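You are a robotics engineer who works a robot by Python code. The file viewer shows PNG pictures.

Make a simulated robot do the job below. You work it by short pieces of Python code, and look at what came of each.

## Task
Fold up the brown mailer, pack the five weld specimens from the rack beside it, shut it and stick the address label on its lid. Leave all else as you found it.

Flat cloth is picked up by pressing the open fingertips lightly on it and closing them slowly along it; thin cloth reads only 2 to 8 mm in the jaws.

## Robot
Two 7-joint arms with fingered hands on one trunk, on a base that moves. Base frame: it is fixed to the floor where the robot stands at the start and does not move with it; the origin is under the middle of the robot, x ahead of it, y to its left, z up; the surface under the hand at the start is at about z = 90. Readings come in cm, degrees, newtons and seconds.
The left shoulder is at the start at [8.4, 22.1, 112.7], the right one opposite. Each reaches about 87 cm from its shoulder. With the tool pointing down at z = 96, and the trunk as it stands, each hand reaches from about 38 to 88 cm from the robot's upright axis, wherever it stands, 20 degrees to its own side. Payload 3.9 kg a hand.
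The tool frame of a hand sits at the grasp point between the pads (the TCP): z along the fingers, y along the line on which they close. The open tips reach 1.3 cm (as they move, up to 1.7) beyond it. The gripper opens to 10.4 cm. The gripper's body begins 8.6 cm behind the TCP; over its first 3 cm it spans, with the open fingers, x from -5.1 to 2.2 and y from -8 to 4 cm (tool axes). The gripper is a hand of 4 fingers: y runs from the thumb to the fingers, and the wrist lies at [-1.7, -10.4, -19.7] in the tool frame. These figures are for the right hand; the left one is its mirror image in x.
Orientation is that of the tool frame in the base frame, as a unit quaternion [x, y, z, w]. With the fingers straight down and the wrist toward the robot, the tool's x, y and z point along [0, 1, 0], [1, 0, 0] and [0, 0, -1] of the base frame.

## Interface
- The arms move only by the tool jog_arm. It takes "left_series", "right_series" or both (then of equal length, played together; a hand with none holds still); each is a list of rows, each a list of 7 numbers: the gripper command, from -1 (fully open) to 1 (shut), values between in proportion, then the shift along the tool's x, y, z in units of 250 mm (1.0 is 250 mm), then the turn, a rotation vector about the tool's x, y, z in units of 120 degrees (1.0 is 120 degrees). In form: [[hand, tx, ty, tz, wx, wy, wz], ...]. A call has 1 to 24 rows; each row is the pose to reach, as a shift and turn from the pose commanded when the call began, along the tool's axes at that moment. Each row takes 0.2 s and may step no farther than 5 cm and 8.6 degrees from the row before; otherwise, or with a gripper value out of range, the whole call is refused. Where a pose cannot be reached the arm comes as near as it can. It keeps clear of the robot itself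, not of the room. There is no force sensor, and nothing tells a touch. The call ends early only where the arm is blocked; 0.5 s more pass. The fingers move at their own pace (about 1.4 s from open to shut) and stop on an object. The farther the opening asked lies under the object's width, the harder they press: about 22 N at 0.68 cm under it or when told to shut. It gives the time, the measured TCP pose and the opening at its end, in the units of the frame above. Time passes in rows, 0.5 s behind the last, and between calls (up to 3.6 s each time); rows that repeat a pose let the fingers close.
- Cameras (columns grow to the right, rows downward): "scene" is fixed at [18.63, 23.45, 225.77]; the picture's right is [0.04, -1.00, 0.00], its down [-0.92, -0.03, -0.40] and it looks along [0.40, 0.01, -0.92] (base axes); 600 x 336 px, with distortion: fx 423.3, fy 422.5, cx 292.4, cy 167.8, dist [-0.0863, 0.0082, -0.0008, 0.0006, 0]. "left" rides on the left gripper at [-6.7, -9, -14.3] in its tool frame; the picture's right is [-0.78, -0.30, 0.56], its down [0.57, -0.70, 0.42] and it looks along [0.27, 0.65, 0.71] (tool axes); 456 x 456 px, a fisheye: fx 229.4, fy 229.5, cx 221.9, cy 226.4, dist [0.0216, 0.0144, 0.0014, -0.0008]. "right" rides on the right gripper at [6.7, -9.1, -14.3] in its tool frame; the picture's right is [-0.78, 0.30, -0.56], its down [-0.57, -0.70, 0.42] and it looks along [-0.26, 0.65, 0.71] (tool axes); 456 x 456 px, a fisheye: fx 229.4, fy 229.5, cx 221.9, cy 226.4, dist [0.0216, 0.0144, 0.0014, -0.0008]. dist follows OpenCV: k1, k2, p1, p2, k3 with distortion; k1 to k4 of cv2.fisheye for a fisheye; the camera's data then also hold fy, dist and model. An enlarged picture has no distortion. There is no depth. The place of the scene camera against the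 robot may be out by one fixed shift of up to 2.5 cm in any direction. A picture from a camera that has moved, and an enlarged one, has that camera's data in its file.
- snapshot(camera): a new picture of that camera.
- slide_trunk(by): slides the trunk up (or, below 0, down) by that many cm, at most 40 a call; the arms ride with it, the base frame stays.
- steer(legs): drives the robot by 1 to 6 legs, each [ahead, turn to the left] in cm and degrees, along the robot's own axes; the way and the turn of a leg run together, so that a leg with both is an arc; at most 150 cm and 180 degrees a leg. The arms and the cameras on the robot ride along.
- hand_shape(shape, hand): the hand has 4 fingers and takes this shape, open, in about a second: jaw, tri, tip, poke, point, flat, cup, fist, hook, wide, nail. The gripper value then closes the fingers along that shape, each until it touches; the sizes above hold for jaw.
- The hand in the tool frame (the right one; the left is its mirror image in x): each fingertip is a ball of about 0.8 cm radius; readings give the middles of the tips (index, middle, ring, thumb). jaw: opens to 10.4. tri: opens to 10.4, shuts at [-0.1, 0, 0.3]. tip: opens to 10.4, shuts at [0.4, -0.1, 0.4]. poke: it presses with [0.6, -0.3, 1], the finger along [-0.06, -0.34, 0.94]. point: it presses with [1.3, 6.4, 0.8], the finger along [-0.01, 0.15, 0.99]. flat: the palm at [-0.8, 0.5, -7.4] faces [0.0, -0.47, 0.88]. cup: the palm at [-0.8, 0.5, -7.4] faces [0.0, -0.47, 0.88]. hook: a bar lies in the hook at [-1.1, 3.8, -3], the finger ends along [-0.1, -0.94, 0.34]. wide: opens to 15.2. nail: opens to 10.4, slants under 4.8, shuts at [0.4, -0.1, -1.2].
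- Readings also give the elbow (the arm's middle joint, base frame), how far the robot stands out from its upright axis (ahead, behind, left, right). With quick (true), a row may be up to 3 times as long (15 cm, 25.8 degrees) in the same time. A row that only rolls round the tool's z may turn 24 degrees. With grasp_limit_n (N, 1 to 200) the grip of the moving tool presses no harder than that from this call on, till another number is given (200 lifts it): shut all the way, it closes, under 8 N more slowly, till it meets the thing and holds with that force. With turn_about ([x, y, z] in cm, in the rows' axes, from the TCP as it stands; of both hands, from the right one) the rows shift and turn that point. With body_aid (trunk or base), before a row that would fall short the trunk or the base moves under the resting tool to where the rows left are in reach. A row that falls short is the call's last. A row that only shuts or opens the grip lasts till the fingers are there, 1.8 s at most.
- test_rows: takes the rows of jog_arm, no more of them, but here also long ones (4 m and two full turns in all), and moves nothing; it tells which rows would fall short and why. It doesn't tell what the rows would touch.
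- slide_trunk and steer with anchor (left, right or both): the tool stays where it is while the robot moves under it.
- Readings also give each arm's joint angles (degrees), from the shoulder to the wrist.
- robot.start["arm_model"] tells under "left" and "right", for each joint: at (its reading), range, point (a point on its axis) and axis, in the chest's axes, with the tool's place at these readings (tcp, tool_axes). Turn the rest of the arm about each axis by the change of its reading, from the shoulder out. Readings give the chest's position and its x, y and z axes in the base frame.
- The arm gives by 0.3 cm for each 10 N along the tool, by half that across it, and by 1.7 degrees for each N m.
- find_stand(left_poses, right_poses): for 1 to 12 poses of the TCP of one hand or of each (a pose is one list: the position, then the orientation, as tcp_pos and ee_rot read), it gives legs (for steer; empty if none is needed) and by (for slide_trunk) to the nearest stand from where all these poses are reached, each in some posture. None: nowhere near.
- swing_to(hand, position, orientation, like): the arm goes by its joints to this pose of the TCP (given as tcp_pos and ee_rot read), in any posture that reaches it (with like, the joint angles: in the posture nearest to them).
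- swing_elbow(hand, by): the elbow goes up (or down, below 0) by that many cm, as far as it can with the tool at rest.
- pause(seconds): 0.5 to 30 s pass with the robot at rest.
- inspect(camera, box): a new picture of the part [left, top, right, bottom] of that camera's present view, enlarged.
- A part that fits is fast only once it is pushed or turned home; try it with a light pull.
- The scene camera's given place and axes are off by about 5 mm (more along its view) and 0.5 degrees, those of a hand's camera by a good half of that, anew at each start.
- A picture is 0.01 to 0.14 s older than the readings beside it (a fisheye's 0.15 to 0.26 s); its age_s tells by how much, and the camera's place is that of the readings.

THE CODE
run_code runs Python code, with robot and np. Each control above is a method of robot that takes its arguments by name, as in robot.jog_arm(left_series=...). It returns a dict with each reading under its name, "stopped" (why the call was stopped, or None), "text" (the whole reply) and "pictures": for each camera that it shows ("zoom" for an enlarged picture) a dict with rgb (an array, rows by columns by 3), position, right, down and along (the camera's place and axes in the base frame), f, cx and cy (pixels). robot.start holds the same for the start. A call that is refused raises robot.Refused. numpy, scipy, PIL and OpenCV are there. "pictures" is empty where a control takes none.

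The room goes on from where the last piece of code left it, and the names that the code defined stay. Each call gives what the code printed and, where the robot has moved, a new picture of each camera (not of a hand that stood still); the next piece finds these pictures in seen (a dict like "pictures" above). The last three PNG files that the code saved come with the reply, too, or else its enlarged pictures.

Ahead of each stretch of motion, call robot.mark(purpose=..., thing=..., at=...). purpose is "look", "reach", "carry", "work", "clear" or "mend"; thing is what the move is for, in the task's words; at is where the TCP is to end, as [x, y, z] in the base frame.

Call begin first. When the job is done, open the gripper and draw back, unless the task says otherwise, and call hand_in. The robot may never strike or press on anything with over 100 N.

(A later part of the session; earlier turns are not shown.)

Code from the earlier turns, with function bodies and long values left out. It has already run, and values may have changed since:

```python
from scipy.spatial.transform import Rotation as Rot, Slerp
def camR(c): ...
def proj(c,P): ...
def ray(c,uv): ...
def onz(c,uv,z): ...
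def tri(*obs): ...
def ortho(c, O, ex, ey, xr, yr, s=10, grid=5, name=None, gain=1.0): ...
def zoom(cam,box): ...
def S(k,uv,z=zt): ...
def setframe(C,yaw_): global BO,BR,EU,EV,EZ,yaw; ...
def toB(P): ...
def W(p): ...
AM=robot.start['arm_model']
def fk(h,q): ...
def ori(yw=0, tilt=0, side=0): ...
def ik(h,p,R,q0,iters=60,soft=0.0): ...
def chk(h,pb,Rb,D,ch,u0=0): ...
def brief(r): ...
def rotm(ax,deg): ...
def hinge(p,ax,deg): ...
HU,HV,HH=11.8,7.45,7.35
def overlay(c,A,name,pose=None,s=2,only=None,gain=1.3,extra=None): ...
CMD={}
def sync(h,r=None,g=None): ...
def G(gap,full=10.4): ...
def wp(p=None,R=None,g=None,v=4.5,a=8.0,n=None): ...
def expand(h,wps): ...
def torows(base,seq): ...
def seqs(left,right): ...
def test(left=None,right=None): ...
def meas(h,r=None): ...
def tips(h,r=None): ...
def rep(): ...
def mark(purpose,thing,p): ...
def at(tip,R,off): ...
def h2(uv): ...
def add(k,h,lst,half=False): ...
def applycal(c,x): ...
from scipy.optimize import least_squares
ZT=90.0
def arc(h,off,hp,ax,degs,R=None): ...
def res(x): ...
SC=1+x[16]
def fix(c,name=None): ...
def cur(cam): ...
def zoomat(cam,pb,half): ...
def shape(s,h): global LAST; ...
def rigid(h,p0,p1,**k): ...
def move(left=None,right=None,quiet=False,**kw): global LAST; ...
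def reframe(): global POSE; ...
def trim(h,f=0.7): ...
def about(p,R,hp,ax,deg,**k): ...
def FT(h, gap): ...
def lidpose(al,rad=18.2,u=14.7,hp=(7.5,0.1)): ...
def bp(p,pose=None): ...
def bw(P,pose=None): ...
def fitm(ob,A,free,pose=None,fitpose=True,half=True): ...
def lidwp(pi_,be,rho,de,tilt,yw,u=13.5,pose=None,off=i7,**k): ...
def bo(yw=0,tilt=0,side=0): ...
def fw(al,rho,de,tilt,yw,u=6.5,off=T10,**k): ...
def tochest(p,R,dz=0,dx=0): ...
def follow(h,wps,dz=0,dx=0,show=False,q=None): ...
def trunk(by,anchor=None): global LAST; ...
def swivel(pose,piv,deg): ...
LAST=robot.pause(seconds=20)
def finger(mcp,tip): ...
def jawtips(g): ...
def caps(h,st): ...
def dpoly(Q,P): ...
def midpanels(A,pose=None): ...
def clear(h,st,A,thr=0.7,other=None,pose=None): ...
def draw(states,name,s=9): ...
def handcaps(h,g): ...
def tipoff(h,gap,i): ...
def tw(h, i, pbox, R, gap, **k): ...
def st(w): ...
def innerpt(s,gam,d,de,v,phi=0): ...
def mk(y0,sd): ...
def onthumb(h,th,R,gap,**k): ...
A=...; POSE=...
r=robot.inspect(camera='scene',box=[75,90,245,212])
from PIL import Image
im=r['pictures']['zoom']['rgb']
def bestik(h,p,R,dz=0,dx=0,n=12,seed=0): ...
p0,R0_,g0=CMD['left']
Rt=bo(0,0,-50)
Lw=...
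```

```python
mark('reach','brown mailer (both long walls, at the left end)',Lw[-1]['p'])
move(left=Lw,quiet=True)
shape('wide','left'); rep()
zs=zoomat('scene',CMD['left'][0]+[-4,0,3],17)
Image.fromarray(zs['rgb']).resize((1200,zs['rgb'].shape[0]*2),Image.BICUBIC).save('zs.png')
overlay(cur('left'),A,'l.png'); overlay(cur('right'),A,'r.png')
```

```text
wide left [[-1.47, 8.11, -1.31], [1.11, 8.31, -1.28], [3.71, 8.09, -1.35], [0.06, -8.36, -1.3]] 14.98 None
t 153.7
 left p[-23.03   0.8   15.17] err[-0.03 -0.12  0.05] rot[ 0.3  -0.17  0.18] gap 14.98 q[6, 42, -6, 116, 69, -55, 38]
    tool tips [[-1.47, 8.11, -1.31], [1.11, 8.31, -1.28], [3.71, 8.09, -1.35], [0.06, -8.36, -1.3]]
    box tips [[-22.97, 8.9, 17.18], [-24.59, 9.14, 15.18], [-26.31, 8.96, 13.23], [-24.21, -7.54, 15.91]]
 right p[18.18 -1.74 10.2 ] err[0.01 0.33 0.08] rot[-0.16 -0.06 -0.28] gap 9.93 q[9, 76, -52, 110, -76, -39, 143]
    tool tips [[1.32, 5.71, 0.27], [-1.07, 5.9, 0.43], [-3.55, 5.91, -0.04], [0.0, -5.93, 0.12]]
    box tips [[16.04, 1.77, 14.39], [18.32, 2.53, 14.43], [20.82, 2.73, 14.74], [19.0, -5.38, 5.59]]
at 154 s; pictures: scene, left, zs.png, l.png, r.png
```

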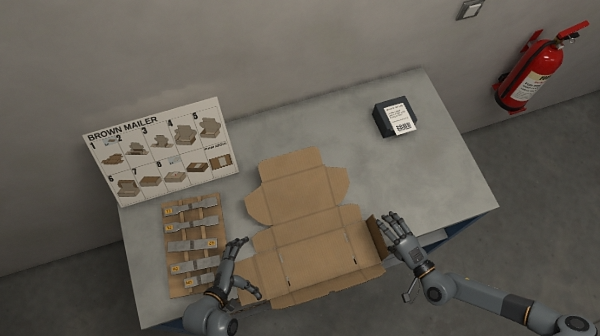

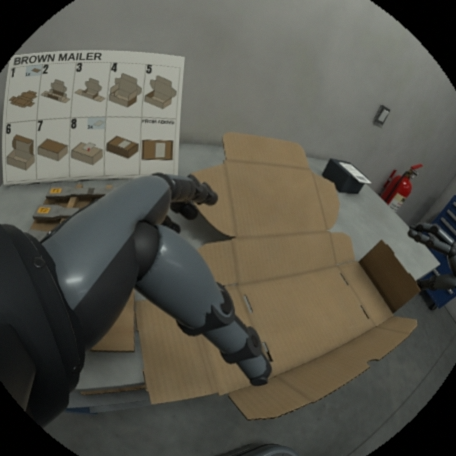

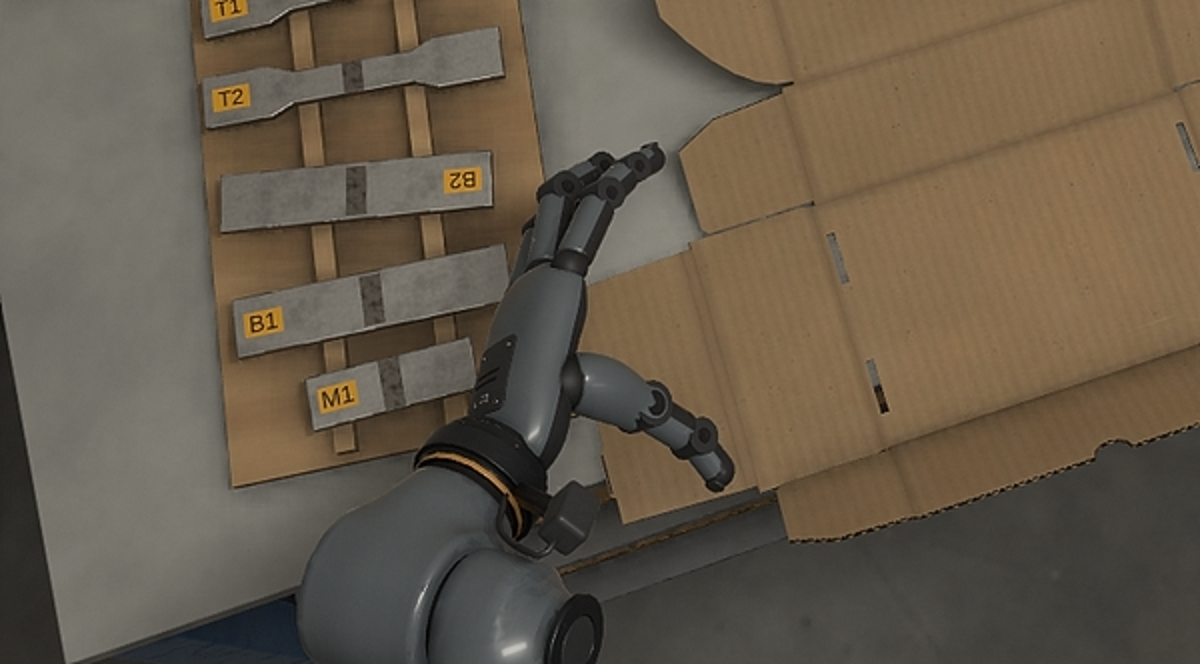

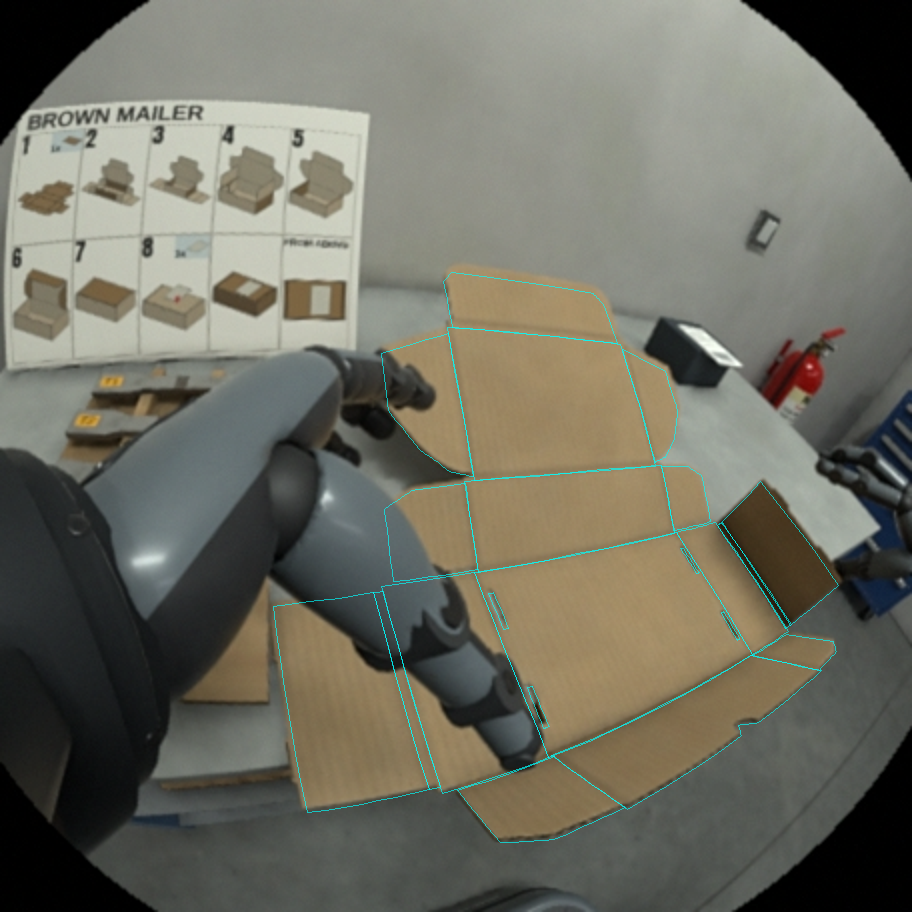

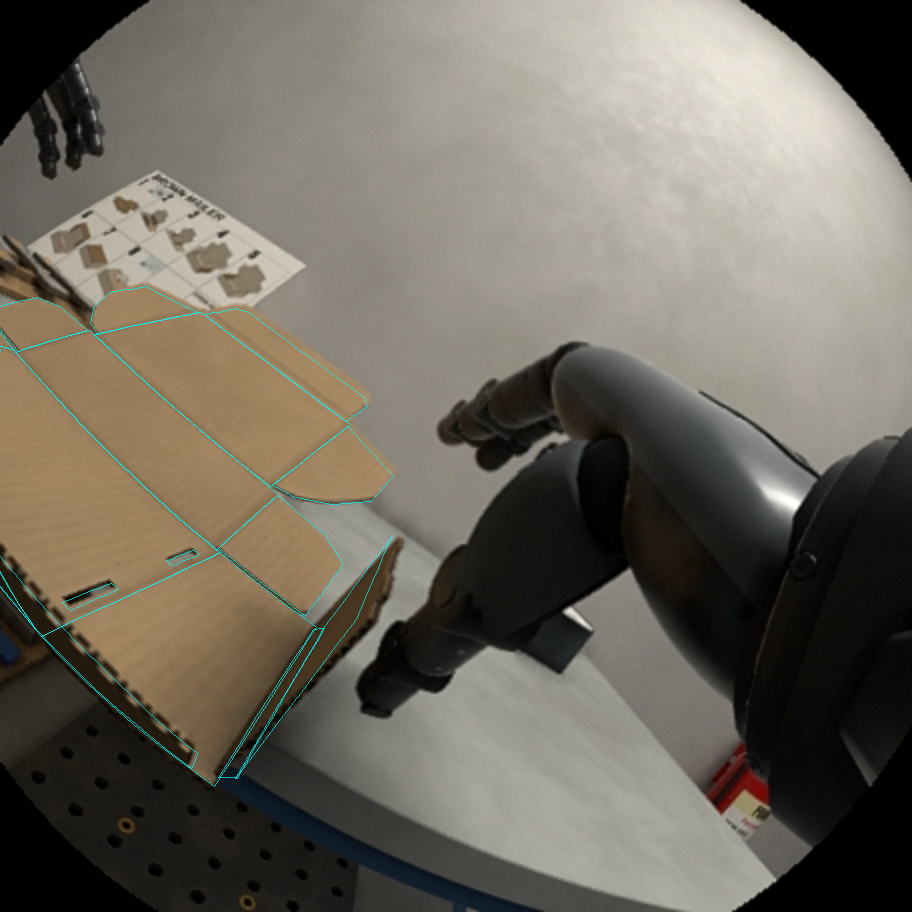

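```python
def pdist(h,s_,A_,keys,only=None):
    MP=midpanels(A_); out=9
    for n,a,b,r in caps(h,s_):
        if only and not n.startswith(only): continue
        Q=np.linspace(a,b,11)
        for k in keys: out=min(out,dpoly(Q,MP[k]).min()-r-0.1)
    return out
def pushedF(s_,h='left'):
    for F in np.arange(100,45,-0.5):
        if pdist(h,s_,dict(A,F=F),['F'],'th')<0: return F+0.5
    return None
PIN=np.array([-3.6,-1.0,0.55])
def LP(gap,tilt,yw=0,dw=0,side=3,dv=0,**k): return tw('left',1,PIN+[0,dv,dw],bo(yw,tilt,side),gap,**k)
for gap,tilt in [(10.4,-6),(10.4,-10),(9,-13),(8,-16),(7,-19),(6.5,-21),(6,-22),(5.5,-22)]:
    s_=st(LP(gap,tilt,dw=0.6)); F=pushedF(s_)
    T=s_[0]+np.array([tipoff('left',gap,i) for i in range(4)])@s_[1].T
    print(gap,tilt,F,np.round(T-[POSE[0],POSE[1],0],1).tolist(),clear('left',s_,dict(A,F=F or 51)))
seq=[LP(10.4,-8,dw=10,dv=-2),LP(10.4,-8),LP(6,-22)]
for dx,dz in [(0,0),(0,-7),(7,0),(7,-7),(0,8)]:
    print(dx,dz,follow('left',seq,dz=dz,dx=dx))
```

```text
10.4 -6 65.0 [[-1.4, -1.0, 1.1], [-3.6, -0.9, 1.2], [-6.0, -0.8, 1.7], [-2.7, -12.9, 2.7]] thP/F:0.0 idxT/base:0.0 midT/base:0.1 idxT/table:0.2 midT/table:0.3 thM/F:0.4 ringT/base:0.7
10.4 -10 64.0 [[-1.4, -1.0, 1.1], [-3.6, -0.9, 1.2], [-6.0, -0.8, 1.7], [-2.7, -12.7, 3.5]] thM/F:0.0 idxT/base:0.0 midT/base:0.1 idxT/table:0.2 thP/F:0.3 midT/table:0.3 ringT/base:0.7
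9 -13 74.0 [[-1.4, -1.0, 1.1], [-3.6, -0.9, 1.2], [-6.0, -0.8, 1.7], [-2.6, -11.2, 3.7]] thM/F:0.0 idxT/base:0.0 midT/base:0.1 thP/F:0.2 idxT/table:0.2 midT/table:0.3 ringT/base:0.7
8 -16 81.5 [[-1.5, -1.0, 1.1], [-3.6, -0.9, 1.2], [-5.9, -0.8, 1.7], [-2.6, -10.1, 4.0]] thM/F:0.0 idxT/base:0.0 midT/base:0.1 idxT/table:0.2 thP/F:0.3 midT/table:0.3 thT/F:0.6 ringT/base:0.7
7 -19 90.0 [[-1.5, -1.0, 1.1], [-3.6, -0.9, 1.2], [-5.9, -0.8, 1.7], [-2.6, -9.0, 4.1]] thM/F:0.0 idxT/base:0.0 midT/base:0.1 idxT/table:0.2 midT/table:0.3 thT/F:0.4 thP/F:0.5 ringT/base:0.7
6.5 -21 94.5 [[-1.5, -1.0, 1.1], [-3.6, -0.9, 1.2], [-5.8, -0.7, 1.7], [-2.5, -8.5, 4.2]] thM/F:0.0 idxT/base:0.0 midT/base:0.1 idxT/table:0.2 thT/F:0.3 midT/table:0.3 thP/F:0.6 ringT/base:0.6
6 -22 99.0 [[-1.6, -1.0, 1.1], [-3.6, -0.9, 1.2], [-5.8, -0.7, 1.7], [-2.5, -7.9, 4.1]] thM/F:0.0 idxT/base:0.0 thT/F:0.1 midT/base:0.1 idxT/table:0.2 midT/table:0.3 thP/F:0.6 ringT/base:0.6
5.5 -22 100.5 [[-1.6, -1.0, 1.1], [-3.6, -0.9, 1.2], [-5.8, -0.7, 1.7], [-2.5, -7.5, 3.9]] thT/F:-0.3 thM/F:-0.3 idxT/base:0.0 midT/base:0.1 idxT/table:0.2 midT/table:0.3 thP/F:0.5 ringT/base:0.6
0 0 [23, 19, 17, 15, 15, 17, 13, 18, 24, 29, 28, 27]
0 -7 [19, 15, 12, 11, 11, 12, 12, 17, 20, 23, 29, 29]
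7 0 [10, 6, 3, 3, 3, 6, 4, 11, 17, 22, 21, 21]
7 -7 [6, 2, np.float64(-1.4), np.float64(-2.7), np.float64(-2.0), 0, 3, 5, 8, 11, 16, 21]
0 8 [31, 27, 24, 23, 24, 26, 19, 25, 30, 36, 33, 30]
at 154 s; pictures: none, as the robot has not moved
```

```python
def earpt(wl,s,ang,E,d,rho,de):
    a=np.radians(ang); e=np.radians(E); sg=1 if wl=='B' else -1
    er=np.array([0,sg*np.cos(a),np.sin(a)]); n=np.array([0,-sg*np.sin(a),np.cos(a)]); U=np.array([s,0,0.])
    return np.array([s*11.5,sg*HV,0.1])+rho*er+d*(np.cos(e)*U+np.sin(e)*n)-de*(-np.sin(e)*U+np.cos(e)*n)
def owpt(s,phi,rho,de,v):
    f=np.radians(phi); return np.array([s*(HU+rho*np.cos(f)+de*np.sin(f)),v,0.1+rho*np.sin(f)-de*np.cos(f)])
def wallpt(wl,ang,rho,de,u): return earpt(wl,1,ang,0,u-11.5,rho,de)
def RSc(B,psi,tau,ex=0): return rotm([0,0,1],POSE[2])@rotm([1,0,0],B-90+ex)@ori(psi,0,90-tau)
RB=bo(70,52)
seqA=[tw('right',3,(22,8,10),bo(45,52),10.4),tw('right',3,(21,12,3.5),RB,10.4),tw('right',3,earpt('B',1,31,0,6.3,5,1.1),RB,10.4),tw('right',3,earpt('B',1,33,45,5.3,4.5,.9),RB,10.4),tw('right',3,earpt('B',1,31,90,5,4,.9),RB,10.4),
      tw('right',3,(16,7,12),RB,10.4),tw('right',3,(16,-14,10),bo(30,45),10.4),tw('right',3,earpt('F',1,57,0,5,4.2,1.3),bo(28,45),10.4),tw('right',3,earpt('F',1,57,90,5,4.2,.9),bo(28,45),10.4),
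      tw('right',3,(17.5,-10,-1),bo(1,66,-5),10.4),tw('right',3,owpt(1,0,5.7,1.2,-5.4),bo(1,66,-5),10.4),tw('right',3,owpt(1,90,5.7,.9,-5.4),bo(1,66,-5),10.4)]
seqB=[tw('right',1,(22,5,12),RSc(70,20,25),10.4),tw('right',1,wallpt('B',31,10,1.3,20),RSc(31,22,5,15),10.4),tw('right',1,wallpt('B',31,10,1.0,10),RSc(31,22,5,15),10.4),tw('right',1,wallpt('B',60,8,.9,10),RSc(60,22,10),10.4),tw('right',1,wallpt('B',90,6,.9,10),RSc(90,15,20),10.4)]
for dx,dz in [(0,0),(0,-7),(7,0),(7,-7),(4,-4)]:
    print(dx,dz,follow('right',seqA,dz=dz,dx=dx)); 
    q=[20,70,-60,100,-10,0,125]
    print('     B',[bestik('right',w['p'],w['R'],dz,dx,n=4)[1] for w in seqB[1:]])
```

```text
0 0 [10, np.float64(-4.5), np.float64(-11.5), np.float64(-16.9), np.float64(-19.3), np.float64(-21.8), np.float64(-24.6), np.float64(-28.0), np.float64(-27.7), np.float64(-25.4), np.float64(-23.9), np.float64(-22.2), np.float64(-22.9), np.float64(-24.2), np.float64(-20.2), np.float64(-15.5), np.float64(-9.9), np.float64(-4.6), 5, 14, 19, 18, 22, 27, 31, 32, 35, 38, 31, 35, 37, 39, 36]
     B [[], [], [(13, [66, 44, -118, 46, 35, 70, 159])], [(46, [58, 63, -101, 83, 36, 40, 110])]]
0 -7 [16, np.float64(-5.2), np.float64(-14.0), np.float64(-19.1), np.float64(-20.7), np.float64(-23.6), np.float64(-25.9), np.float64(-28.1), np.float64(-27.1), np.float64(-26.1), np.float64(-25.4), np.float64(-23.9), np.float64(-25.4), np.float64(-27.6), np.float64(-24.4), np.float64(-20.3), np.float64(-14.9), np.float64(-7.5), 0, 5, 12, 18, 19, 21, 20, 20, 22, 25, 29, 32, 35, 29, 24]
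     B [[], [], [(11, [76, 54, -121, 62, 35, 65, 161])], [(45, [65, 72, -102, 93, 35, 37, 115])]]
7 0 [13, np.float64(-2.0), np.float64(-8.7), np.float64(-13.9), np.float64(-15.3), np.float64(-17.4), np.float64(-20.3), np.float64(-22.6), np.float64(-21.4), np.float64(-20.5), np.float64(-19.8), np.float64(-17.9), np.float64(-19.5), np.float64(-21.7), np.float64(-17.9), np.float64(-13.1), np.float64(-7.2), np.float64(-1.6), 10, 6, 13, 21, 20, 20, 21, 24, 28, 32, 26, 29, 32, 34, 29]
     B [[], [(10, [38, 15, 22, 29, -104, 92, -162])], [(22, [67, 60, -116, 74, 32, 59, 150])], [(44, [51, 73, -98, 100, 38, 35, 100])]]
7 -7 [14, np.float64(-2.6), np.float64(-11.9), np.float64(-18.5), np.float64(-18.2), np.float64(-20.8), np.float64(-23.2), np.float64(-24.9), np.float64(-23.0), np.float64(-22.7), np.float64(-22.5), np.float64(-20.6), np.float64(-23.3), np.float64(-26.7), np.float64(-24.1), np.float64(-20.6), np.float64(-15.1), np.float64(-6.9), 2, np.float64(-5.9), 2, 9, 9, 9, 10, 11, 14, 18, 23, 25, 27, 21, 16]
     B [[(14, [41, 28, 19, 26, -95, 101, -158])], [(24, [33, 27, -6, 46, -73, 84, -148])], [(18, [76, 68, -119, 85, 31, 56, 154])], [(34, [57, 82, -98, 110, 36, 31, 107])]]
4 -4 [14, np.float64(-3.2), np.float64(-11.3), np.float64(-16.6), np.float64(-17.8), np.float64(-20.4), np.float64(-23.0), np.float64(-25.1), np.float64(-23.8), np.float64(-23.1), np.float64(-22.4), np.float64(-20.7), np.float64(-22.5), np.float64(-24.9), np.float64(-21.5), np.float64(-17.1), np.float64(-11.4), np.float64(-4.5), 5, 4, 10, 18, 17, 18, 18, 20, 23, 27, 27, 31, 34, 30, 24]
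     B [[], [(12, [45, 17, 26, 23, -107, 93, -160])], [(17, [73, 59, -118, 72, 33, 61, 155])], [(45, [58, 74, -100, 99, 37, 35, 107])]]
at 154 s; pictures: none, as the robot has not moved
```

```python
def ikq(h,w,q0,dz=0,dx=0):
    pc,Rc=tochest(w['p'],w['R'],dz,dx); q,err,m=ik(h,pc,Rc,q0,60,0.15); return (round(m) if err<0.3 else -round(err,1)),np.round(q).astype(int).tolist()
qlow=[44,32,-31,69,85,-80,66]
for dx,dz in [(0,0),(7,0),(7,-7),(10,0)]:
    print(dx,dz)
    for nm,w in [('ear',seqA[2]),('ear90',seqA[4])]+[('sc%d'%i,seqB[i]) for i in range(1,5)]:
        print('  ',nm,ikq('right',w,qlow,dz,dx))
    for psi,tau,ex in [(10,20,25),(10,30,25),(0,30,15),(15,20,40)]:
        print('  ',psi,tau,ex,ikq('right',tw('right',1,wallpt('B',31,10,1.0,11),RSc(31,psi,tau,ex),10.4),qlow,dz,dx),ikq('right',tw('right',1,wallpt('B',31,10,1.0,11),RSc(31,psi,tau,ex),10.4),[66,44,-118,46,35,70,159],dz,dx))
```

```text
0 0
   ear (29, [47, 22, 8, 31, 105, -81, -99])
   ear90 (45, [27, 22, 0, 74, 106, -68, -78])
   sc1 (np.float64(-6.5), [61, 30, 10, 5, 88, -94, 20])
   sc2 (np.float64(-3.0), [56, 21, 8, 19, 90, -87, 28])
   sc3 (34, [39, 27, -8, 51, 105, -81, 25])
   sc4 (53, [15, 30, -8, 86, 99, -60, 6])
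   10 20 25 (43, [44, 29, -16, 50, 96, -72, 33]) (5, [72, 42, -124, 43, 32, 59, 167])
   10 30 25 (41, [49, 30, -22, 49, 93, -74, 31]) (3, [74, 40, -125, 39, 23, 60, 169])
   0 30 15 (42, [50, 32, -28, 55, 88, -73, 52]) (np.float64(-4.0), [88, 37, -147, 51, 40, 55, 172])
   15 20 40 (43, [42, 27, -11, 47, 98, -72, 12]) (22, [64, 41, -112, 39, 27, 60, 150])
7 0
   ear (40, [23, 23, 5, 70, 109, -75, -85])
   ear90 (48, [13, 25, -2, 93, 107, -63, -73])
   sc1 (17, [48, 29, 11, 24, 91, -98, 26])
   sc2 (34, [34, 28, -8, 55, 107, -81, 40])
   sc3 (39, [21, 32, -7, 78, 107, -76, 34])
   sc4 (42, [2, 34, -7, 102, 99, -57, 9])
   10 20 25 (47, [26, 36, -16, 79, 96, -68, 43]) (16, [76, 58, -123, 74, 32, 45, 156])
   10 30 25 (45, [31, 39, -21, 79, 93, -70, 43]) (13, [81, 56, -128, 73, 24, 45, 159])
   0 30 15 (45, [34, 41, -27, 83, 87, -70, 63]) (0, [94, 52, -142, 78, 30, 40, 172])
   15 20 40 (48, [24, 33, -11, 77, 99, -67, 23]) (33, [65, 59, -110, 72, 28, 47, 139])
7 -7
   ear (43, [21, 26, 5, 82, 109, -72, -74])
   ear90 (42, [15, 29, -1, 102, 106, -61, -62])
   sc1 (24, [37, 39, -5, 52, 114, -91, 43])
   sc2 (35, [31, 32, -6, 70, 108, -80, 52])
   sc3 (39, [20, 35, -5, 88, 108, -76, 44])
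   sc4 (32, [2, 38, -4, 112, 98, -57, 20])
   10 20 25 (45, [28, 40, -14, 88, 96, -70, 53]) (11, [87, 64, -128, 83, 30, 45, 161])
   10 30 25 (42, [33, 43, -19, 87, 95, -73, 51]) (7, [92, 62, -132, 80, 22, 45, 165])
   0 30 15 (41, [37, 46, -25, 89, 90, -74, 70]) (np.float64(-4.0), [107, 54, -147, 84, 32, 43, 172])
   15 20 40 (47, [24, 37, -10, 87, 99, -68, 33]) (28, [74, 67, -113, 82, 27, 44, 144])
10 0
   ear (42, [16, 24, 4, 79, 109, -73, -83])
   ear90 (44, [7, 26, -2, 100, 108, -62, -72])
   sc1 (25, [32, 36, -5, 48, 113, -90, 35])
   sc2 (36, [26, 29, -7, 67, 107, -79, 44])
   sc3 (40, [14, 33, -6, 86, 107, -75, 36])
   sc4 (36, [-4, 35, -6, 108, 99, -56, 9])
   10 20 25 (48, [20, 38, -15, 88, 95, -67, 46]) (19, [76, 63, -122, 83, 31, 41, 153])
   10 30 25 (46, [25, 41, -20, 88, 93, -69, 46]) (15, [82, 61, -128, 82, 23, 40, 157])
   0 30 15 (46, [28, 44, -25, 92, 86, -69, 66]) (4, [96, 56, -143, 87, 30, 36, 168])
   15 20 40 (49, [17, 35, -11, 86, 98, -66, 25]) (36, [63, 64, -109, 81, 27, 43, 136])
at 154 s; pictures: none, as the robot has not moved
```

```python
def earE(ang,phi,E0=52):
    f=np.radians(phi); n=np.array([-np.sin(f),0,np.cos(f)])
    for E in np.arange(E0,96,0.5):
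        if (earpt('B',1,ang,E,6.8,0.25,0.1)-[HU,0,0.1])@n>=0.1: return E
    return 96
def AS(B,phi,F=90,roof=45,**k): return dict(A,B=B,F=F,Or=phi,EBr=earE(B,phi),EFr=earE(F,phi),Rr=roof,Ir=45,L=0,**k)
def RX(rx,psi,tau): return rotm([0,0,1],POSE[2])@rotm([1,0,0],rx)@ori(psi,0,90-tau)
def tipsbox(h,s_):
    gap=10.4*(1-s_[2])/2; T=s_[0]+np.array([tipoff(h,gap,i) for i in range(4)])@s_[1].T
    return unbp(T)
def unbp(P,pose=None):
    pose=POSE if pose is None else pose
    return (np.array(P)-[pose[0],pose[1],0])@rotm([0,0,1],pose[2])/SC
def two(idx,th_uw,tau,gap=10.4,**k):
    def f(x):
        s_=st(tw('right',0,idx,RX(x[0],x[1],tau),gap)); t=tipsbox('right',s_)[3]; return [t[0]-th_uw[0],t[2]-th_uw[1]]
    x=least_squares(f,[0,20]).x
    return tw('right',0,idx,RX(x[0],x[1],tau),gap,**k),x
def wallco(P,B):
    b=np.radians(B); q=np.array(P)-[0,HV,0.1]
    return np.round(np.stack([q[:,0],q[:,1]*np.cos(b)+q[:,2]*np.sin(b),q[:,1]*np.sin(b)-q[:,2]*np.cos(b)],1),1).tolist()
KF=[]
def addk(nm,w,B,phi,roof=45):
    s_=st(w); T=tipsbox('right',s_); A_=AS(B,phi,roof=roof); KF.append((nm,w,A_))
    print(nm,'B',B,'phi',phi,'E',A_['EBr'],'fing(u,rho,de)',wallco(T[:3],B),'thumb',np.round(T[3],1),'\n    ',clear('right',s_,A_,0.8))
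addk('K0',tw('right',0,wallpt('B',31,11.5,1.7,19.5),RX(-42,20,8),10.4),31,50)
addk('K1',tw('right',0,wallpt('B',31,11.5,1.5,10),RX(-42,20,8),10.4),31,50)
addk('K2',tw('right',0,wallpt('B',48,11,.9,10),RX(-22,28,12),10.4),48,50)
w,x=two(wallpt('B',60,10.3,.9,10),(18.2,8),15); print(x); addk('K2b',w,60,48)
w,x=two(wallpt('B',68,9.8,.9,10),owpt(1,48,6.8,.9,0)[[0,2]],15); print(x); addk('K3',w,68,48)
w,x=two(wallpt('B',78,9.5,.9,9.8),owpt(1,64,6.8,.9,0)[[0,2]],15); print(x); addk('K4',w,78,64)
w,x=two(wallpt('B',90,9.2,.9,9.6),owpt(1,72,6.9,.9,0)[[0,2]],15); print(x); addk('K5',w,90,72)
w,x=two(wallpt('B',90,9.2,.9,9.6),owpt(1,90,7.2,.9,0)[[0,2]],15); print(x); addk('K6',w,90,90)
w,x=two(wallpt('B',90,9.2,.9,9.6),(11.3,8.4),15); print(x); addk('K8',w,90,90,88)
draw([(k[2],{'right':st(k[1]),'left':st(LP(7,-19,dw=.6,side=-3,dv=-.8))}) for k in [KF[1],KF[4],KF[8]]],'d.png')
```

```text
K0 B 31 phi 50 E 53.5 fing(u,rho,de) [[19.5, 11.5, 1.7], [19.8, 9.4, 2.5], [20.5, 7.2, 3.4]] thumb [24.   9.2 11.1] 
     ringP/table:-0.3 ringM/table:-0.3 ringT/table:-0.2
K1 B 31 phi 50 E 53.5 fing(u,rho,de) [[10.0, 11.5, 1.5], [10.3, 9.4, 2.3], [11.0, 7.2, 3.2]] thumb [14.5  9.1 11.3] 
     ringP/table:-0.1 ringM/table:-0.1 ringT/table:0.0 idxP/Dr:0.2 palm/Dr:0.5 idxT/L:0.6 idxT/Dr:0.7
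K2 B 48 phi 50 E 59.5 fing(u,rho,de) [[10.0, 11.0, 0.9], [10.4, 9.0, 1.9], [11.2, 7.0, 3.0]] thumb [16.1  5.6 10.5] 
     idxT/L:-0.0 idxT/Dr:0.1 idxP/Dr:0.2 idxM/Dr:0.4 palm/Dr:0.4 idxM/L:0.7
[-3.32 40.61]
K2b B 60 phi 48 E 64.0 fing(u,rho,de) [[10.0, 10.3, 0.9], [10.4, 8.5, 2.2], [11.2, 6.8, 3.8]] thumb [18.2  4.7  8. ] 
     idxT/L:-0.0 idxT/Dr:0.2 idxM/Dr:0.5 idxM/L:0.7
[19.98 33.22]
K3 B 68 phi 48 E 69.5 fing(u,rho,de) [[10.0, 9.8, 0.9], [10.5, 8.4, 2.6], [11.3, 7.1, 4.5]] thumb [17.   3.3  4.6] 
     idxP/Dr:-0.1 thT/Or:-0.1 idxT/L:-0.0 thT/Rr:0.1 idxT/Dr:0.1 idxM/Dr:0.2 palm/Dr:0.3 idxM/L:0.4 thM/Rr:0.6
[13.  26.2]
K4 B 78 phi 64 E 82.5 fing(u,rho,de) [[9.8, 9.5, 0.9], [10.3, 7.6, 2.1], [11.2, 5.8, 3.4]] thumb [15.6  0.4  5.8] 
     idxP/Dr:-0.1 thT/Or:-0.1 idxT/L:-0.0 thT/Rr:0.1 idxT/Dr:0.1 idxM/Dr:0.2 idxM/L:0.4 palm/Dr:0.6
[ 9.98 22.94]
K5 B 90 phi 72 E 89.0 fing(u,rho,de) [[9.6, 9.2, 0.9], [10.1, 7.1, 1.5], [11.1, 5.0, 2.3]] thumb [14.8 -2.   6.4] 
     thT/Or:-0.1 idxP/Dr:-0.0 idxT/L:-0.0 thT/Rr:0.1 idxT/Dr:0.2 idxM/Dr:0.3 idxM/L:0.4 idxT/Ir:0.6 midT/B:0.6
[ 4.64 12.21]
K6 B 90 phi 90 E 89.5 fing(u,rho,de) [[9.6, 9.2, 0.9], [10.2, 7.0, 1.2], [11.2, 4.8, 1.6]] thumb [12.7 -3.   7.3] 
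     idxP/Dr:-0.8 idxM/Dr:-0.2 thT/Or:-0.1 thT/Rr:-0.1 idxT/L:-0.0 idxT/Dr:0.1 idxM/L:0.2 thT/EFr:0.2 midT/B:0.3
[-0.84  5.34]
K8 B 90 phi 90 E 89.5 fing(u,rho,de) [[9.6, 9.2, 0.9], [10.2, 7.0, 0.9], [11.2, 4.8, 1.0]] thumb [11.3 -3.5  8.4] 
     idxP/Dr:-1.0 idxM/Dr:-0.6 thT/Rr:-0.1 thT/Ir:-0.1 idxT/Dr:-0.0 idxT/L:-0.0 midT/B:0.0 thT/Or:0.0 idxM/L:0.1
at 154 s; pictures: d.png
```

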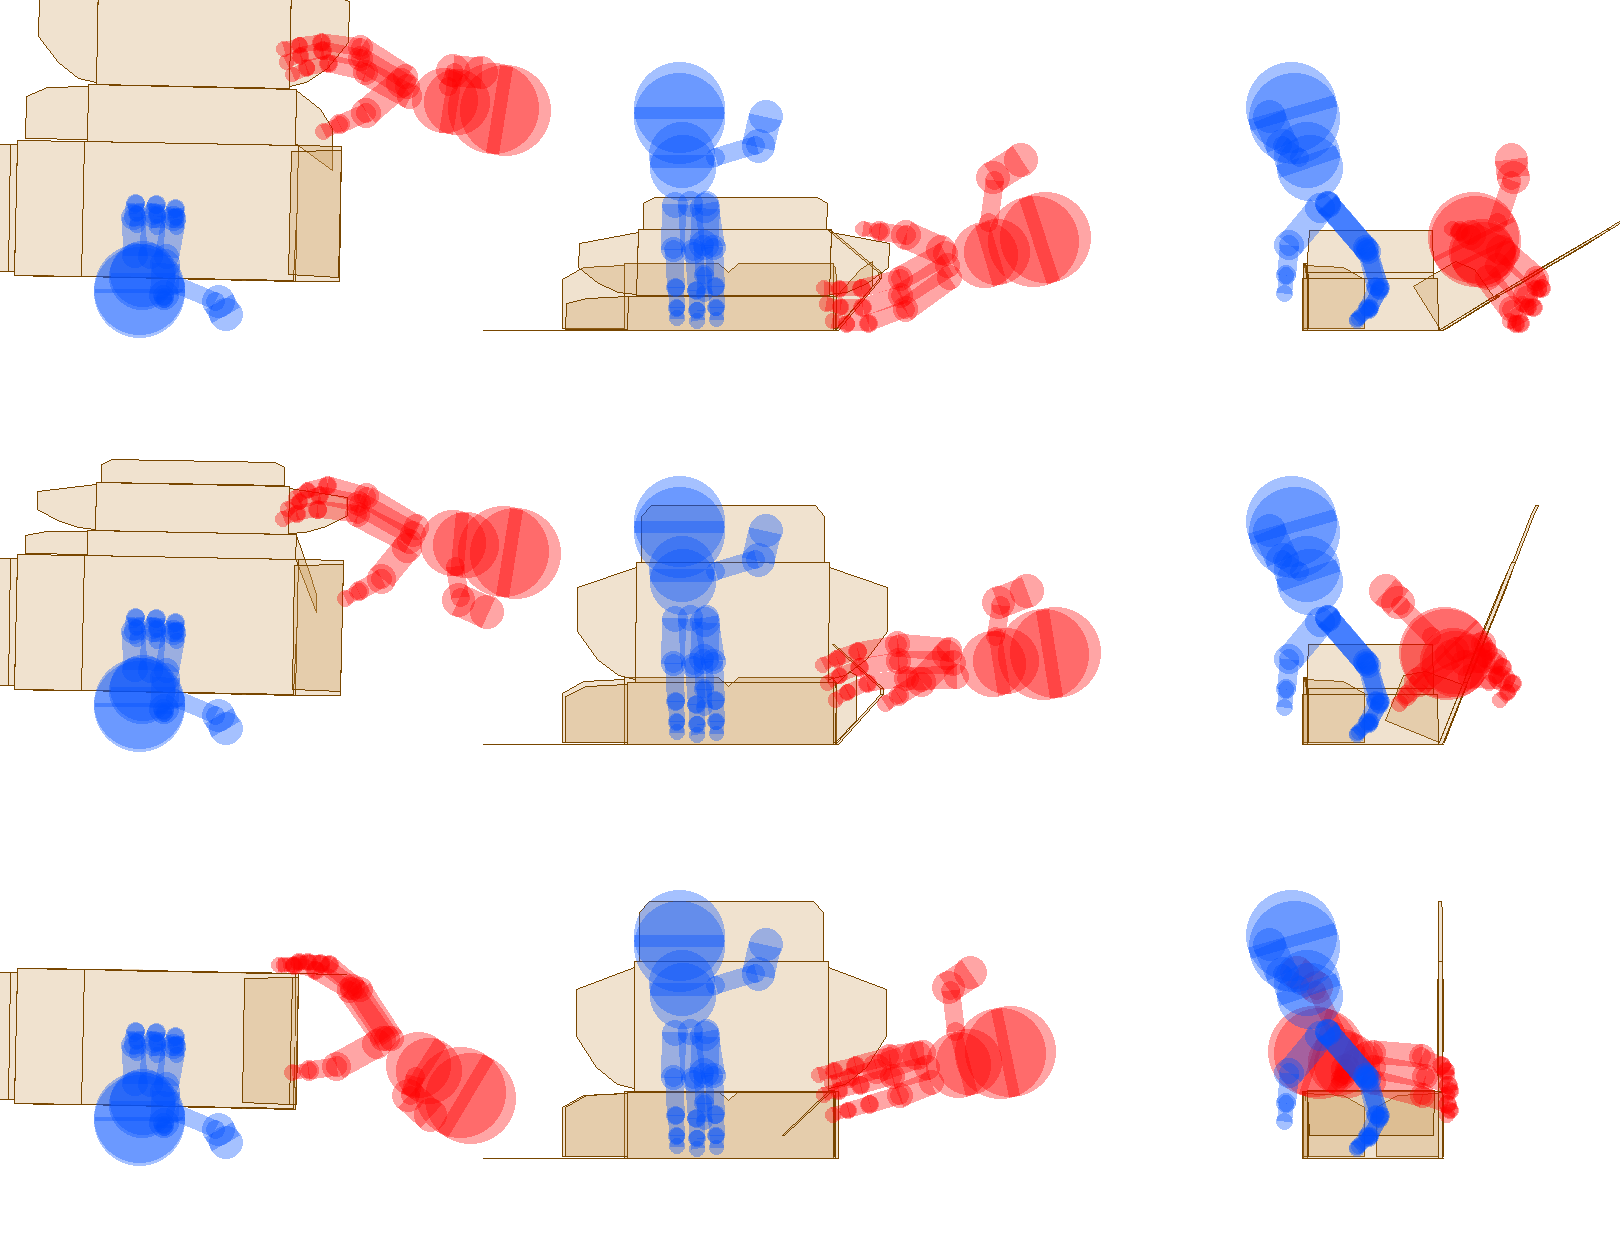

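```python
STAND=[0,0]
def tochest(p,R,dz=0,dx=0):
    C=np.array(LAST['chest axes']).T; c=np.array(LAST['chest position'])+[0,0,dz]; Tn=rotm([0,0,1],STAND[0])
    return Tn.T@(C.T@(W(np.array(p)+[0,0,ZT])-c)-[dx,STAND[1],0]), Tn.T@C.T@BR@R
PIN=np.array([-3.6,-1.8,0.55])
Ls={'pre':LP(10.4,-8,dw=8,side=-3),'pin':LP(10.4,-8,side=-3),'pin2':LP(6.2,-20,side=-3),'roll':tw('left',0,(10,0,2.7),bo(-35,5,-20),9)}
Rs={'earF':tw('right',3,earpt('F',1,57,90,5,4.2,.9),bo(28,45),10.4),'earF0':tw('right',3,earpt('F',1,57,0,5,4.2,1.3),bo(28,45),10.4),'earB':seqA[2],'ow0':tw('right',3,(17.5,-10,-1.2),bo(10,68),10.4),'ow90':tw('right',3,owpt(1,90,5.7,.9,-5.4),bo(10,66),10.4),'K0':KF[0][1],'K1':KF[1][1],'K2b':KF[3][1],'K3':KF[4][1],'K8':KF[8][1]}
for dx,tn,dz in [(0,0,0),(0,12,0),(3,12,0),(0,18,0),(6,0,0),(4,8,0)]:
    STAND[:]=[tn,0]
    print(dx,tn,dz,{k:ikq('left',w,LAST['left_joint angles'],dz,dx)[0] for k,w in Ls.items()},{k:ikq('right',w,qlow,dz,dx)[0] for k,w in Rs.items()})
STAND[:]=[12,0]
for k,w in Rs.items(): print(k,ikq('right',w,qlow,0,3),ikq('right',w,LAST['right_joint angles'],0,3))
STAND[:]=[0,0]
```

```text
0 0 0 {'pre': 20, 'pin': 30, 'pin2': 31, 'roll': 41} {'earF': 27, 'earF0': 25, 'earB': 29, 'ow0': 19, 'ow90': 37, 'K0': np.float64(-6.2), 'K1': np.float64(-3.5), 'K2b': np.float64(-5.4), 'K3': np.float64(-0.6), 'K8': 49}
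0 12 0 {'pre': 27, 'pin': 32, 'pin2': 33, 'roll': 37} {'earF': 23, 'earF0': 23, 'earB': 37, 'ow0': 21, 'ow90': 32, 'K0': np.float64(-3.0), 'K1': 27, 'K2b': np.float64(-2.0), 'K3': 30, 'K8': 41}
3 12 0 {'pre': 24, 'pin': 30, 'pin2': 31, 'roll': 38} {'earF': 19, 'earF0': 20, 'earB': 39, 'ow0': 22, 'ow90': 29, 'K0': np.float64(-0.8), 'K1': 34, 'K2b': 18, 'K3': 32, 'K8': 35}
0 18 0 {'pre': 28, 'pin': 34, 'pin2': 35, 'roll': 32} {'earF': 21, 'earF0': 20, 'earB': 37, 'ow0': 21, 'ow90': 30, 'K0': np.float64(-2.2), 'K1': 31, 'K2b': np.float64(-0.7), 'K3': 30, 'K8': 38}
6 0 0 {'pre': 11, 'pin': 22, 'pin2': 26, 'roll': 31} {'earF': 19, 'earF0': 19, 'earB': 40, 'ow0': 21, 'ow90': 30, 'K0': np.float64(-0.9), 'K1': 34, 'K2b': 17, 'K3': 33, 'K8': 36}
4 8 0 {'pre': 20, 'pin': 28, 'pin2': 30, 'roll': 41} {'earF': 19, 'earF0': 20, 'earB': 39, 'ow0': 23, 'ow90': 29, 'K0': np.float64(-0.6), 'K1': 34, 'K2b': 18, 'K3': 32, 'K8': 36}
earF (19, [-32, 33, -13, 125, -41, -4, 64]) (22, [-9, 84, -41, 122, -77, -38, 141])
earF0 (20, [-46, 24, -7, 124, -40, 11, 55]) (19, [-9, 93, -53, 122, -87, -51, 153])
earB (39, [17, 29, 16, 68, 110, -76, -86]) (np.float64(-21.3), [77, 55, -145, 50, -105, -83, 172])
ow0 (22, [-21, 62, -44, 103, -105, -72, 150]) (24, [-11, 68, -59, 103, -98, -80, 148])
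ow90 (29, [-21, 57, -34, 115, -98, -57, 136]) (28, [-8, 69, -51, 116, -88, -70, 135])
K0 (np.float64(-0.8), [37, 37, 19, 31, 91, -97, 25]) (np.float64(-6.0), [54, 43, -86, 2, -164, -96, 11])
K1 (34, [28, 36, 1, 53, 107, -81, 36]) (4, [56, 56, -113, 48, 35, 71, 168])
K2b (18, [39, 38, -4, 35, 113, -97, -17]) (np.float64(-75.4), [110, 57, -147, 70, -113, -73, 172])
K3 (32, [19, 35, 7, 64, 111, -83, -28]) (np.float64(-54.1), [96, 58, -147, 66, -109, -76, 172])
K8 (35, [-12, 34, 6, 109, 101, -46, 14]) (np.float64(-48.8), [100, 75, -147, 94, -98, -54, 172])
at 154 s; pictures: none, as the robot has not moved
```

```python
qe=[17,29,16,68,110,-76,-86]
for dx,tn in [(5,10),(7,8),(6,0)]:
    STAND[:]=[tn,0]; print(dx,tn,{k:ikq('left',w,LAST['left_joint angles'],0,dx)[0] for k,w in Ls.items()},{k:ikq('right',Rs[k],qlow,0,dx)[0] for k in ['K0','K1','K2b','K3','K8']})
    for yw in (45,60,75):
        print('  ',yw,[ikq('right',w,qe,0,dx) for w in [tw('right',3,earpt('F',1,57,0,5,4.2,1.3),bo(yw,48),10.4),tw('right',3,earpt('F',1,57,90,5,4.2,.9),bo(yw,48),10.4),tw('right',3,(18.2,-5.6,-1.2),bo(yw,66),10.4),tw('right',3,owpt(1,90,5.7,.9,-5.4),bo(yw,55),10.4)]])
STAND[:]=[0,0]
```

```text
5 10 {'pre': 20, 'pin': 28, 'pin2': 29, 'roll': 40} {'K0': 23, 'K1': 35, 'K2b': 21, 'K3': 33, 'K8': 33}
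   45 [(8, [-42, 10, 12, 136, 96, -48, -75]), (7, [-32, 18, 3, 137, 80, -37, -57]), (24, [-27, 1, 25, 110, 118, -66, -98]), (11, [-33, 12, 8, 133, 96, -41, -73])]
   60 [(14, [-34, 14, 17, 130, 103, -63, -76]), (13, [-25, 21, 10, 131, 96, -53, -65]), (30, [-19, 7, 27, 102, 119, -80, -93]), (18, [-25, 14, 14, 126, 104, -59, -74])]
   75 [(22, [-27, 21, 17, 122, 110, -75, -78]), (22, [-17, 24, 12, 122, 105, -69, -69]), (25, [-13, 17, 23, 93, 123, -90, -92]), (26, [-17, 19, 16, 118, 111, -74, -75])]
7 8 {'pre': 15, 'pin': 26, 'pin2': 28, 'roll': 35} {'K0': 25, 'K1': 36, 'K2b': 23, 'K3': 34, 'K8': 30}
   45 [(7, [-44, 10, 10, 137, 97, -48, -77]), (5, [-34, 18, 1, 139, 80, -37, -58]), (24, [-29, 1, 23, 112, 118, -67, -99]), (9, [-35, 12, 6, 135, 97, -42, -75])]
   60 [(13, [-36, 14, 15, 131, 103, -64, -77]), (11, [-27, 21, 8, 133, 95, -53, -65]), (30, [-21, 7, 25, 104, 119, -80, -94]), (16, [-27, 14, 12, 128, 104, -59, -75])]
   75 [(20, [-29, 21, 16, 124, 110, -75, -78]), (19, [-19, 24, 10, 125, 105, -68, -69]), (25, [-14, 17, 21, 95, 124, -90, -92]), (24, [-18, 19, 14, 120, 111, -73, -75])]
6 0 {'pre': 11, 'pin': 22, 'pin2': 26, 'roll': 31} {'K0': np.float64(-0.9), 'K1': 34, 'K2b': 17, 'K3': 33, 'K8': 36}
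   45 [(10, [-34, 17, 2, 134, 91, -45, -71]), (10, [-23, 20, -7, 134, 74, -37, -53]), (26, [-22, 3, 15, 108, 114, -65, -97]), (14, [-25, 16, -2, 130, 91, -40, -70])]
   60 [(16, [-27, 20, 6, 128, 100, -61, -74]), (17, [-16, 22, -1, 127, 91, -53, -62]), (32, [-14, 9, 17, 100, 116, -78, -93]), (21, [-17, 17, 3, 123, 100, -58, -72])]
   75 [(24, [-18, 25, 6, 120, 108, -74, -76]), (25, [-8, 24, 1, 119, 102, -68, -67]), (27, [-5, 17, 13, 90, 121, -88, -92]), (30, [-8, 20, 5, 114, 108, -73, -74])]
at 154 s; pictures: none, as the robot has not moved
```

```python
mark('reach','brown mailer (stand for the back wall)',CMD['right'][0])
LAST=robot.steer(legs=[[5,10]],anchor='both'); print(LAST['stopped'],LAST['robot x, y, heading'],LAST['chest position'])
shape('jaw','left'); rep()
RE=bo(66,55)
for nm,RE in [('66/55',bo(66,55)),('50/50',bo(50,50))]:
    seqA=[tw('right',3,(22.5,-3,9.5),bo(22,50),10.4),tw('right',3,(22.5,10,7),RE,10.4),tw('right',3,(20,12.3,2.2),RE,10.4),tw('right',3,earpt('B',1,31,0,6.3,5,1.1),RE,10.4),tw('right',3,earpt('B',1,33,45,5.3,4.5,.9),RE,10.4),tw('right',3,earpt('B',1,31,90,5,4,.9),RE,10.4)]
    print(nm,follow('right',seqA)); test(right=seqA)
```

```text
None [-3.27, -2.39, 31.3] [-3.23, -2.22, 129.78]
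jaw left [[-1.22, 5.95, 0.23], [1.13, 6.19, 0.24], [3.53, 6.11, -0.18], [-0.04, -6.18, 0.07]] 10.01 None
t 157.1
 left p[-23.01   0.68  15.22] err[ 0.   -0.25  0.1 ] rot[-0.03  0.04  0.2 ] gap 10.01 q[11, 39, -16, 119, 65, -57, 40]
    tool tips [[-1.22, 5.95, 0.23], [1.13, 6.19, 0.24], [3.53, 6.11, -0.18], [-0.04, -6.18, 0.07]]
    box tips [[-21.95, 6.61, 16.0], [-23.45, 6.87, 14.2], [-25.32, 6.82, 12.63], [-23.03, -5.5, 15.21]]
 right p[18.04 -1.83 10.09] err[-0.14  0.23 -0.03] rot[-0.29  0.18  0.36] gap 9.93 q[-10, 95, -50, 120, -77, -58, 153]
    tool tips [[1.32, 5.71, 0.27], [-1.07, 5.9, 0.43], [-3.55, 5.91, -0.04], [0.0, -5.93, 0.12]]
    box tips [[15.88, 1.66, 14.28], [18.15, 2.45, 14.31], [20.64, 2.67, 14.61], [18.87, -5.48, 5.49]]
66/55 [6, np.float64(-2.8), np.float64(-8.4), np.float64(-13.6), np.float64(-17.3), np.float64(-19.1), np.float64(-20.3), np.float64(-19.7), np.float64(-20.0), np.float64(-19.2), np.float64(-18.4), np.float64(-17.8), np.float64(-16.0)]
13 rows: right hand would fall short: row 2, 3, 4, 5, 6, 7, 8, 9, 10, 11, 12, 13 (row 2: joint 7 at its end (1 is at the shoulder); short by 1.0 cm and 4.0 degrees; another posture of the arm reaches the last pose; with body_aid the robot looks for a place from which the rows are in reach)
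right fingertips at the last pose, as now bent (base frame): [[56.5, 12.2, 106.0], [58.8, 12.3, 106.1], [61.2, 11.8, 106.4], [57.2, 5.3, 96.6]]
50/50 [6, np.float64(-2.7), np.float64(-8.9), np.float64(-14.5), np.float64(-18.1), np.float64(-16.0), np.float64(-15.4), np.float64(-14.4), np.float64(-13.1), np.float64(-12.0), np.float64(-9.8)]
11 rows: right hand would fall short: row 2, 3, 4, 5, 6, 7, 8, 9, 10, 11 (row 2: joint 7 at its end (1 is at the shoulder); short by 1.1 cm and 3.0 degrees; another posture of the arm reaches the last pose; with body_aid the robot looks for a place from which the rows are in reach)
right fingertips at the last pose, as now bent (base frame): [[58.7, 12.9, 105.4], [60.9, 12.3, 105.5], [63.1, 11.2, 105.7], [57.2, 5.3, 96.6]]
at 157 s; pictures: scene, left
```

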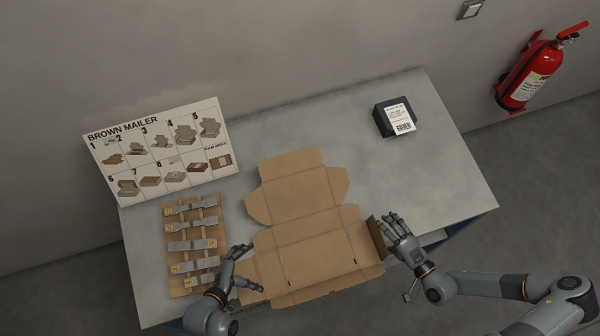

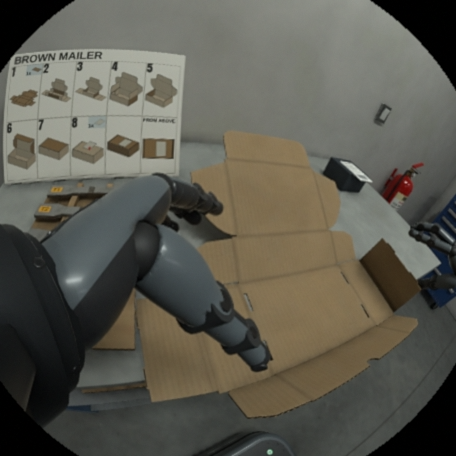

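```python
def elbowW(h,q):
    pc,Rc,pts,axs=fk(h,q); C=np.array(LAST['chest axes']).T; return toB(np.array(LAST['chest position'])+C@pts[3])-[0,0,ZT]
def wristW(h,q):
    pc,Rc,pts,axs=fk(h,q); C=np.array(LAST['chest axes']).T; return toB(np.array(LAST['chest position'])+C@pts[5])-[0,0,ZT]
def selfmotion(h,p,R,q,sign=-1,n=60,every=5):
    pc,Rc=tochest(p,R); q=np.array(q,float); prev=None; out=[]
    for i in range(n):
        p_,R_,pts,axs=fk(h,q); J=np.vstack([np.cross(axs,p_-pts).T/20,axs.T]); nv=np.linalg.svd(J)[2][-1]
        if prev is None:
            if (elbowW(h,q+nv)[2]-elbowW(h,q)[2])*sign<0: nv=-nv
        elif nv@prev<0: nv=-nv
        prev=nv; q,err,m=ik(h,pc,Rc,q+5*nv,10,0); out.append(q.copy())
        if i%every==0: print(i,np.round(q).astype(int),np.round(elbowW(h,q)),round(err,2))
    return out
print(toB(LAST['right_elbow'])-[0,0,ZT],elbowW('right',LAST['right_joint angles']))
qs=selfmotion('right',CMD['right'][0],CMD['right'][1],LAST['right_joint angles'])
```

```text
[ 44.3  -35.55  39.88] [ 44.36 -35.71  39.72]
0 [-13  94 -46 120 -78 -58 152] [ 44. -36.  39.] 0.0
5 [-27  87 -29 119 -82 -51 150] [ 45. -40.  37.] 0.0
10 [-36  74 -15 118 -89 -39 149] [ 44. -45.  33.] 0.0
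15 [ -40   60   -5  118 -101  -27  151] [ 41. -49.  29.] 0.0
20 [ -41   49    2  119 -116  -16  160] [ 38. -52.  25.] 0.0
25 [ -42   43    6  121 -130  -10  172] [ 37. -54.  24.] 0.01
30 [ -42   43    6  121 -130  -10  172] [ 37. -54.  24.] 0.01
35 [ -42   43    6  121 -130  -10  172] [ 37. -54.  24.] 0.01
40 [ -42   43    6  121 -130  -10  172] [ 37. -54.  24.] 0.01
45 [ -42   43    6  121 -130  -10  172] [ 37. -54.  24.] 0.01
50 [ -42   43    6  121 -130  -10  172] [ 37. -54.  24.] 0.01
55 [ -42   43    6  121 -130  -10  172] [ 37. -54.  24.] 0.01
at 157 s; pictures: none, as the robot has not moved
```

```python
def track(h,wps,q=None,soft=0.0,show=False,start=None):
    q=np.array(LAST[h+'_joint angles'] if q is None else q,float); out=[]; keep=CMD[h]
    if start is not None: CMD[h]=start
    try: S_=expand(h,wps)
    finally: CMD[h]=keep
    for p,R,g in S_:
        pc,Rc=tochest(p,R); q,err,m=ik(h,pc,Rc,q,14,soft); out.append(round(float(m)) if err<0.3 else -round(float(err),1))
        if show: print(np.round(q).astype(int),round(err,2))
    return out,q
for th_,o in [((24,3,8),(20,25)),((24,3,8),(25,35))]:
    w=tw('right',3,th_,bo(*o),10.4); m_,q=track('right',[w]); print(o,m_,np.round(q))
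    qs=selfmotion('right',w['p'],w['R'],q,n=70,every=6)
```

```text
(20, 25) [19, 20, 22, 31] [  8.  99. -47. 113. -49. -16. 140.]
0 [  5  99 -44 113 -47 -16 137] [ 44. -33.  42.] 0.0
6 [ -8  92 -29 114 -35 -15 120] [ 44. -35.  39.] 0.0
12 [-14  85 -21 116 -20 -16  98] [ 44. -37.  36.] 0.0
18 [-17  77 -16 119  -4 -19  75] [ 44. -38.  33.] 0.0
24 [-18  68 -10 122  11 -24  52] [ 43. -40.  28.] 0.0
30 [-18  55  -5 124  23 -32  30] [ 40. -42.  23.] 0.0
36 [-16  38   2 125  30 -42  10] [ 34. -43.  17.] 0.0
42 [-11  19   9 126  32 -54  -8] [ 26. -42.  13.] 0.0
48 [ -4   1  18 126  28 -65 -25] [ 17. -40.  11.] 0.0
54 [  7 -16  30 125  22 -75 -40] [  8. -36.  12.] 0.0
60 [ 16 -23  40 125  18 -79 -49] [  4. -33.  14.] 0.8
66 [ 16 -23  40 125  18 -79 -49] [  4. -33.  14.] 0.85
(25, 35) [15, 9, -1.1] [  4. 100. -42. 109. -86. -22. 172.]
0 [  0 100 -38 109 -86 -21 172] [ 44. -34.  43.] 1.0
6 [-15  92 -18 108 -92 -14 172] [ 44. -36.  39.] 0.93
12 [-17  90 -16 108 -94 -12 172] [ 44. -36.  39.] 1.07
18 [-17  90 -16 108 -94 -12 172] [ 44. -36.  39.] 1.07
24 [-17  90 -16 108 -94 -12 172] [ 44. -36.  39.] 1.07
30 [-17  90 -16 108 -94 -12 172] [ 44. -36.  39.] 1.07
36 [-17  90 -16 108 -94 -12 172] [ 44. -36.  39.] 1.07
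42 [-17  90 -16 108 -94 -12 172] [ 44. -36.  39.] 1.07
48 [-17  90 -16 108 -94 -12 172] [ 44. -36.  39.] 1.07
54 [-17  90 -16 108 -94 -12 172] [ 44. -36.  39.] 1.07
60 [-17  90 -16 108 -94 -12 172] [ 44. -36.  39.] 1.07
66 [-17  90 -16 108 -94 -12 172] [ 44. -36.  39.] 1.07
at 157 s; pictures: none, as the robot has not moved
```

```python
Lw=[LP(10.4,-6,dw=9,dv=-1.6,side=-8),LP(10.4,-6,dw=1.8,dv=-1.6,side=-3),LP(10.4,-8,dw=0.85,dv=0,side=-3,v=1.0),LP(10.4,-8,dw=0.0,side=-3,v=0.5)]
Rw=[tw('right',3,(22,-4,7),bo(12,42),10.4),tw('right',3,(25.5,3,8),bo(20,24),10.4)]
for s_ in expand('left',Lw): print(clear('left',s_,A),end=' | ')
print()
for s_ in expand('right',Rw): print(clear('right',s_,A,1.5),end=' | ')
test(left=Lw,right=Rw)
```

```text
|  |  |  |  |  |  |  |  | thM/F:-0.2 thT/F:0.2 midT/base:0.4 idxT/base:0.5 midT/table:0.6 ringT/base:0.7 | thM/F:-0.3 midT/base:-0.0 idxT/base:0.1 midT/table:0.2 ringT/base:0.3 idxT/table:0.3 thT/F:0.4 ringT/table:0.5 thP/F:0.6 | midT/base:-0.5 thM/F:-0.4 idxT/base:-0.3 midT/table:-0.3 ringT/base:-0.2 idxT/table:-0.1 ringT/table:0.0 thP/F:0.2 thT/F:0.7 | 
thT/Ir:1.2 thM/Ir:1.3 | thT/Ir:1.3 thM/Ir:1.4 |  |  |  | 12 rows: every row is in reach
left fingertips at the last pose, as now bent (base frame): [[42.8, 14.7, 91.0], [42.1, 16.9, 90.7], [41.4, 19.2, 91.0], [31.1, 11.7, 92.7]]
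right fingertips at the last pose, as now bent (base frame): [[64.2, -1.1, 102.7], [65.9, -2.7, 102.7], [67.3, -4.6, 103.0], [56.8, -9.0, 98.1]]
at 157 s; pictures: scene
```

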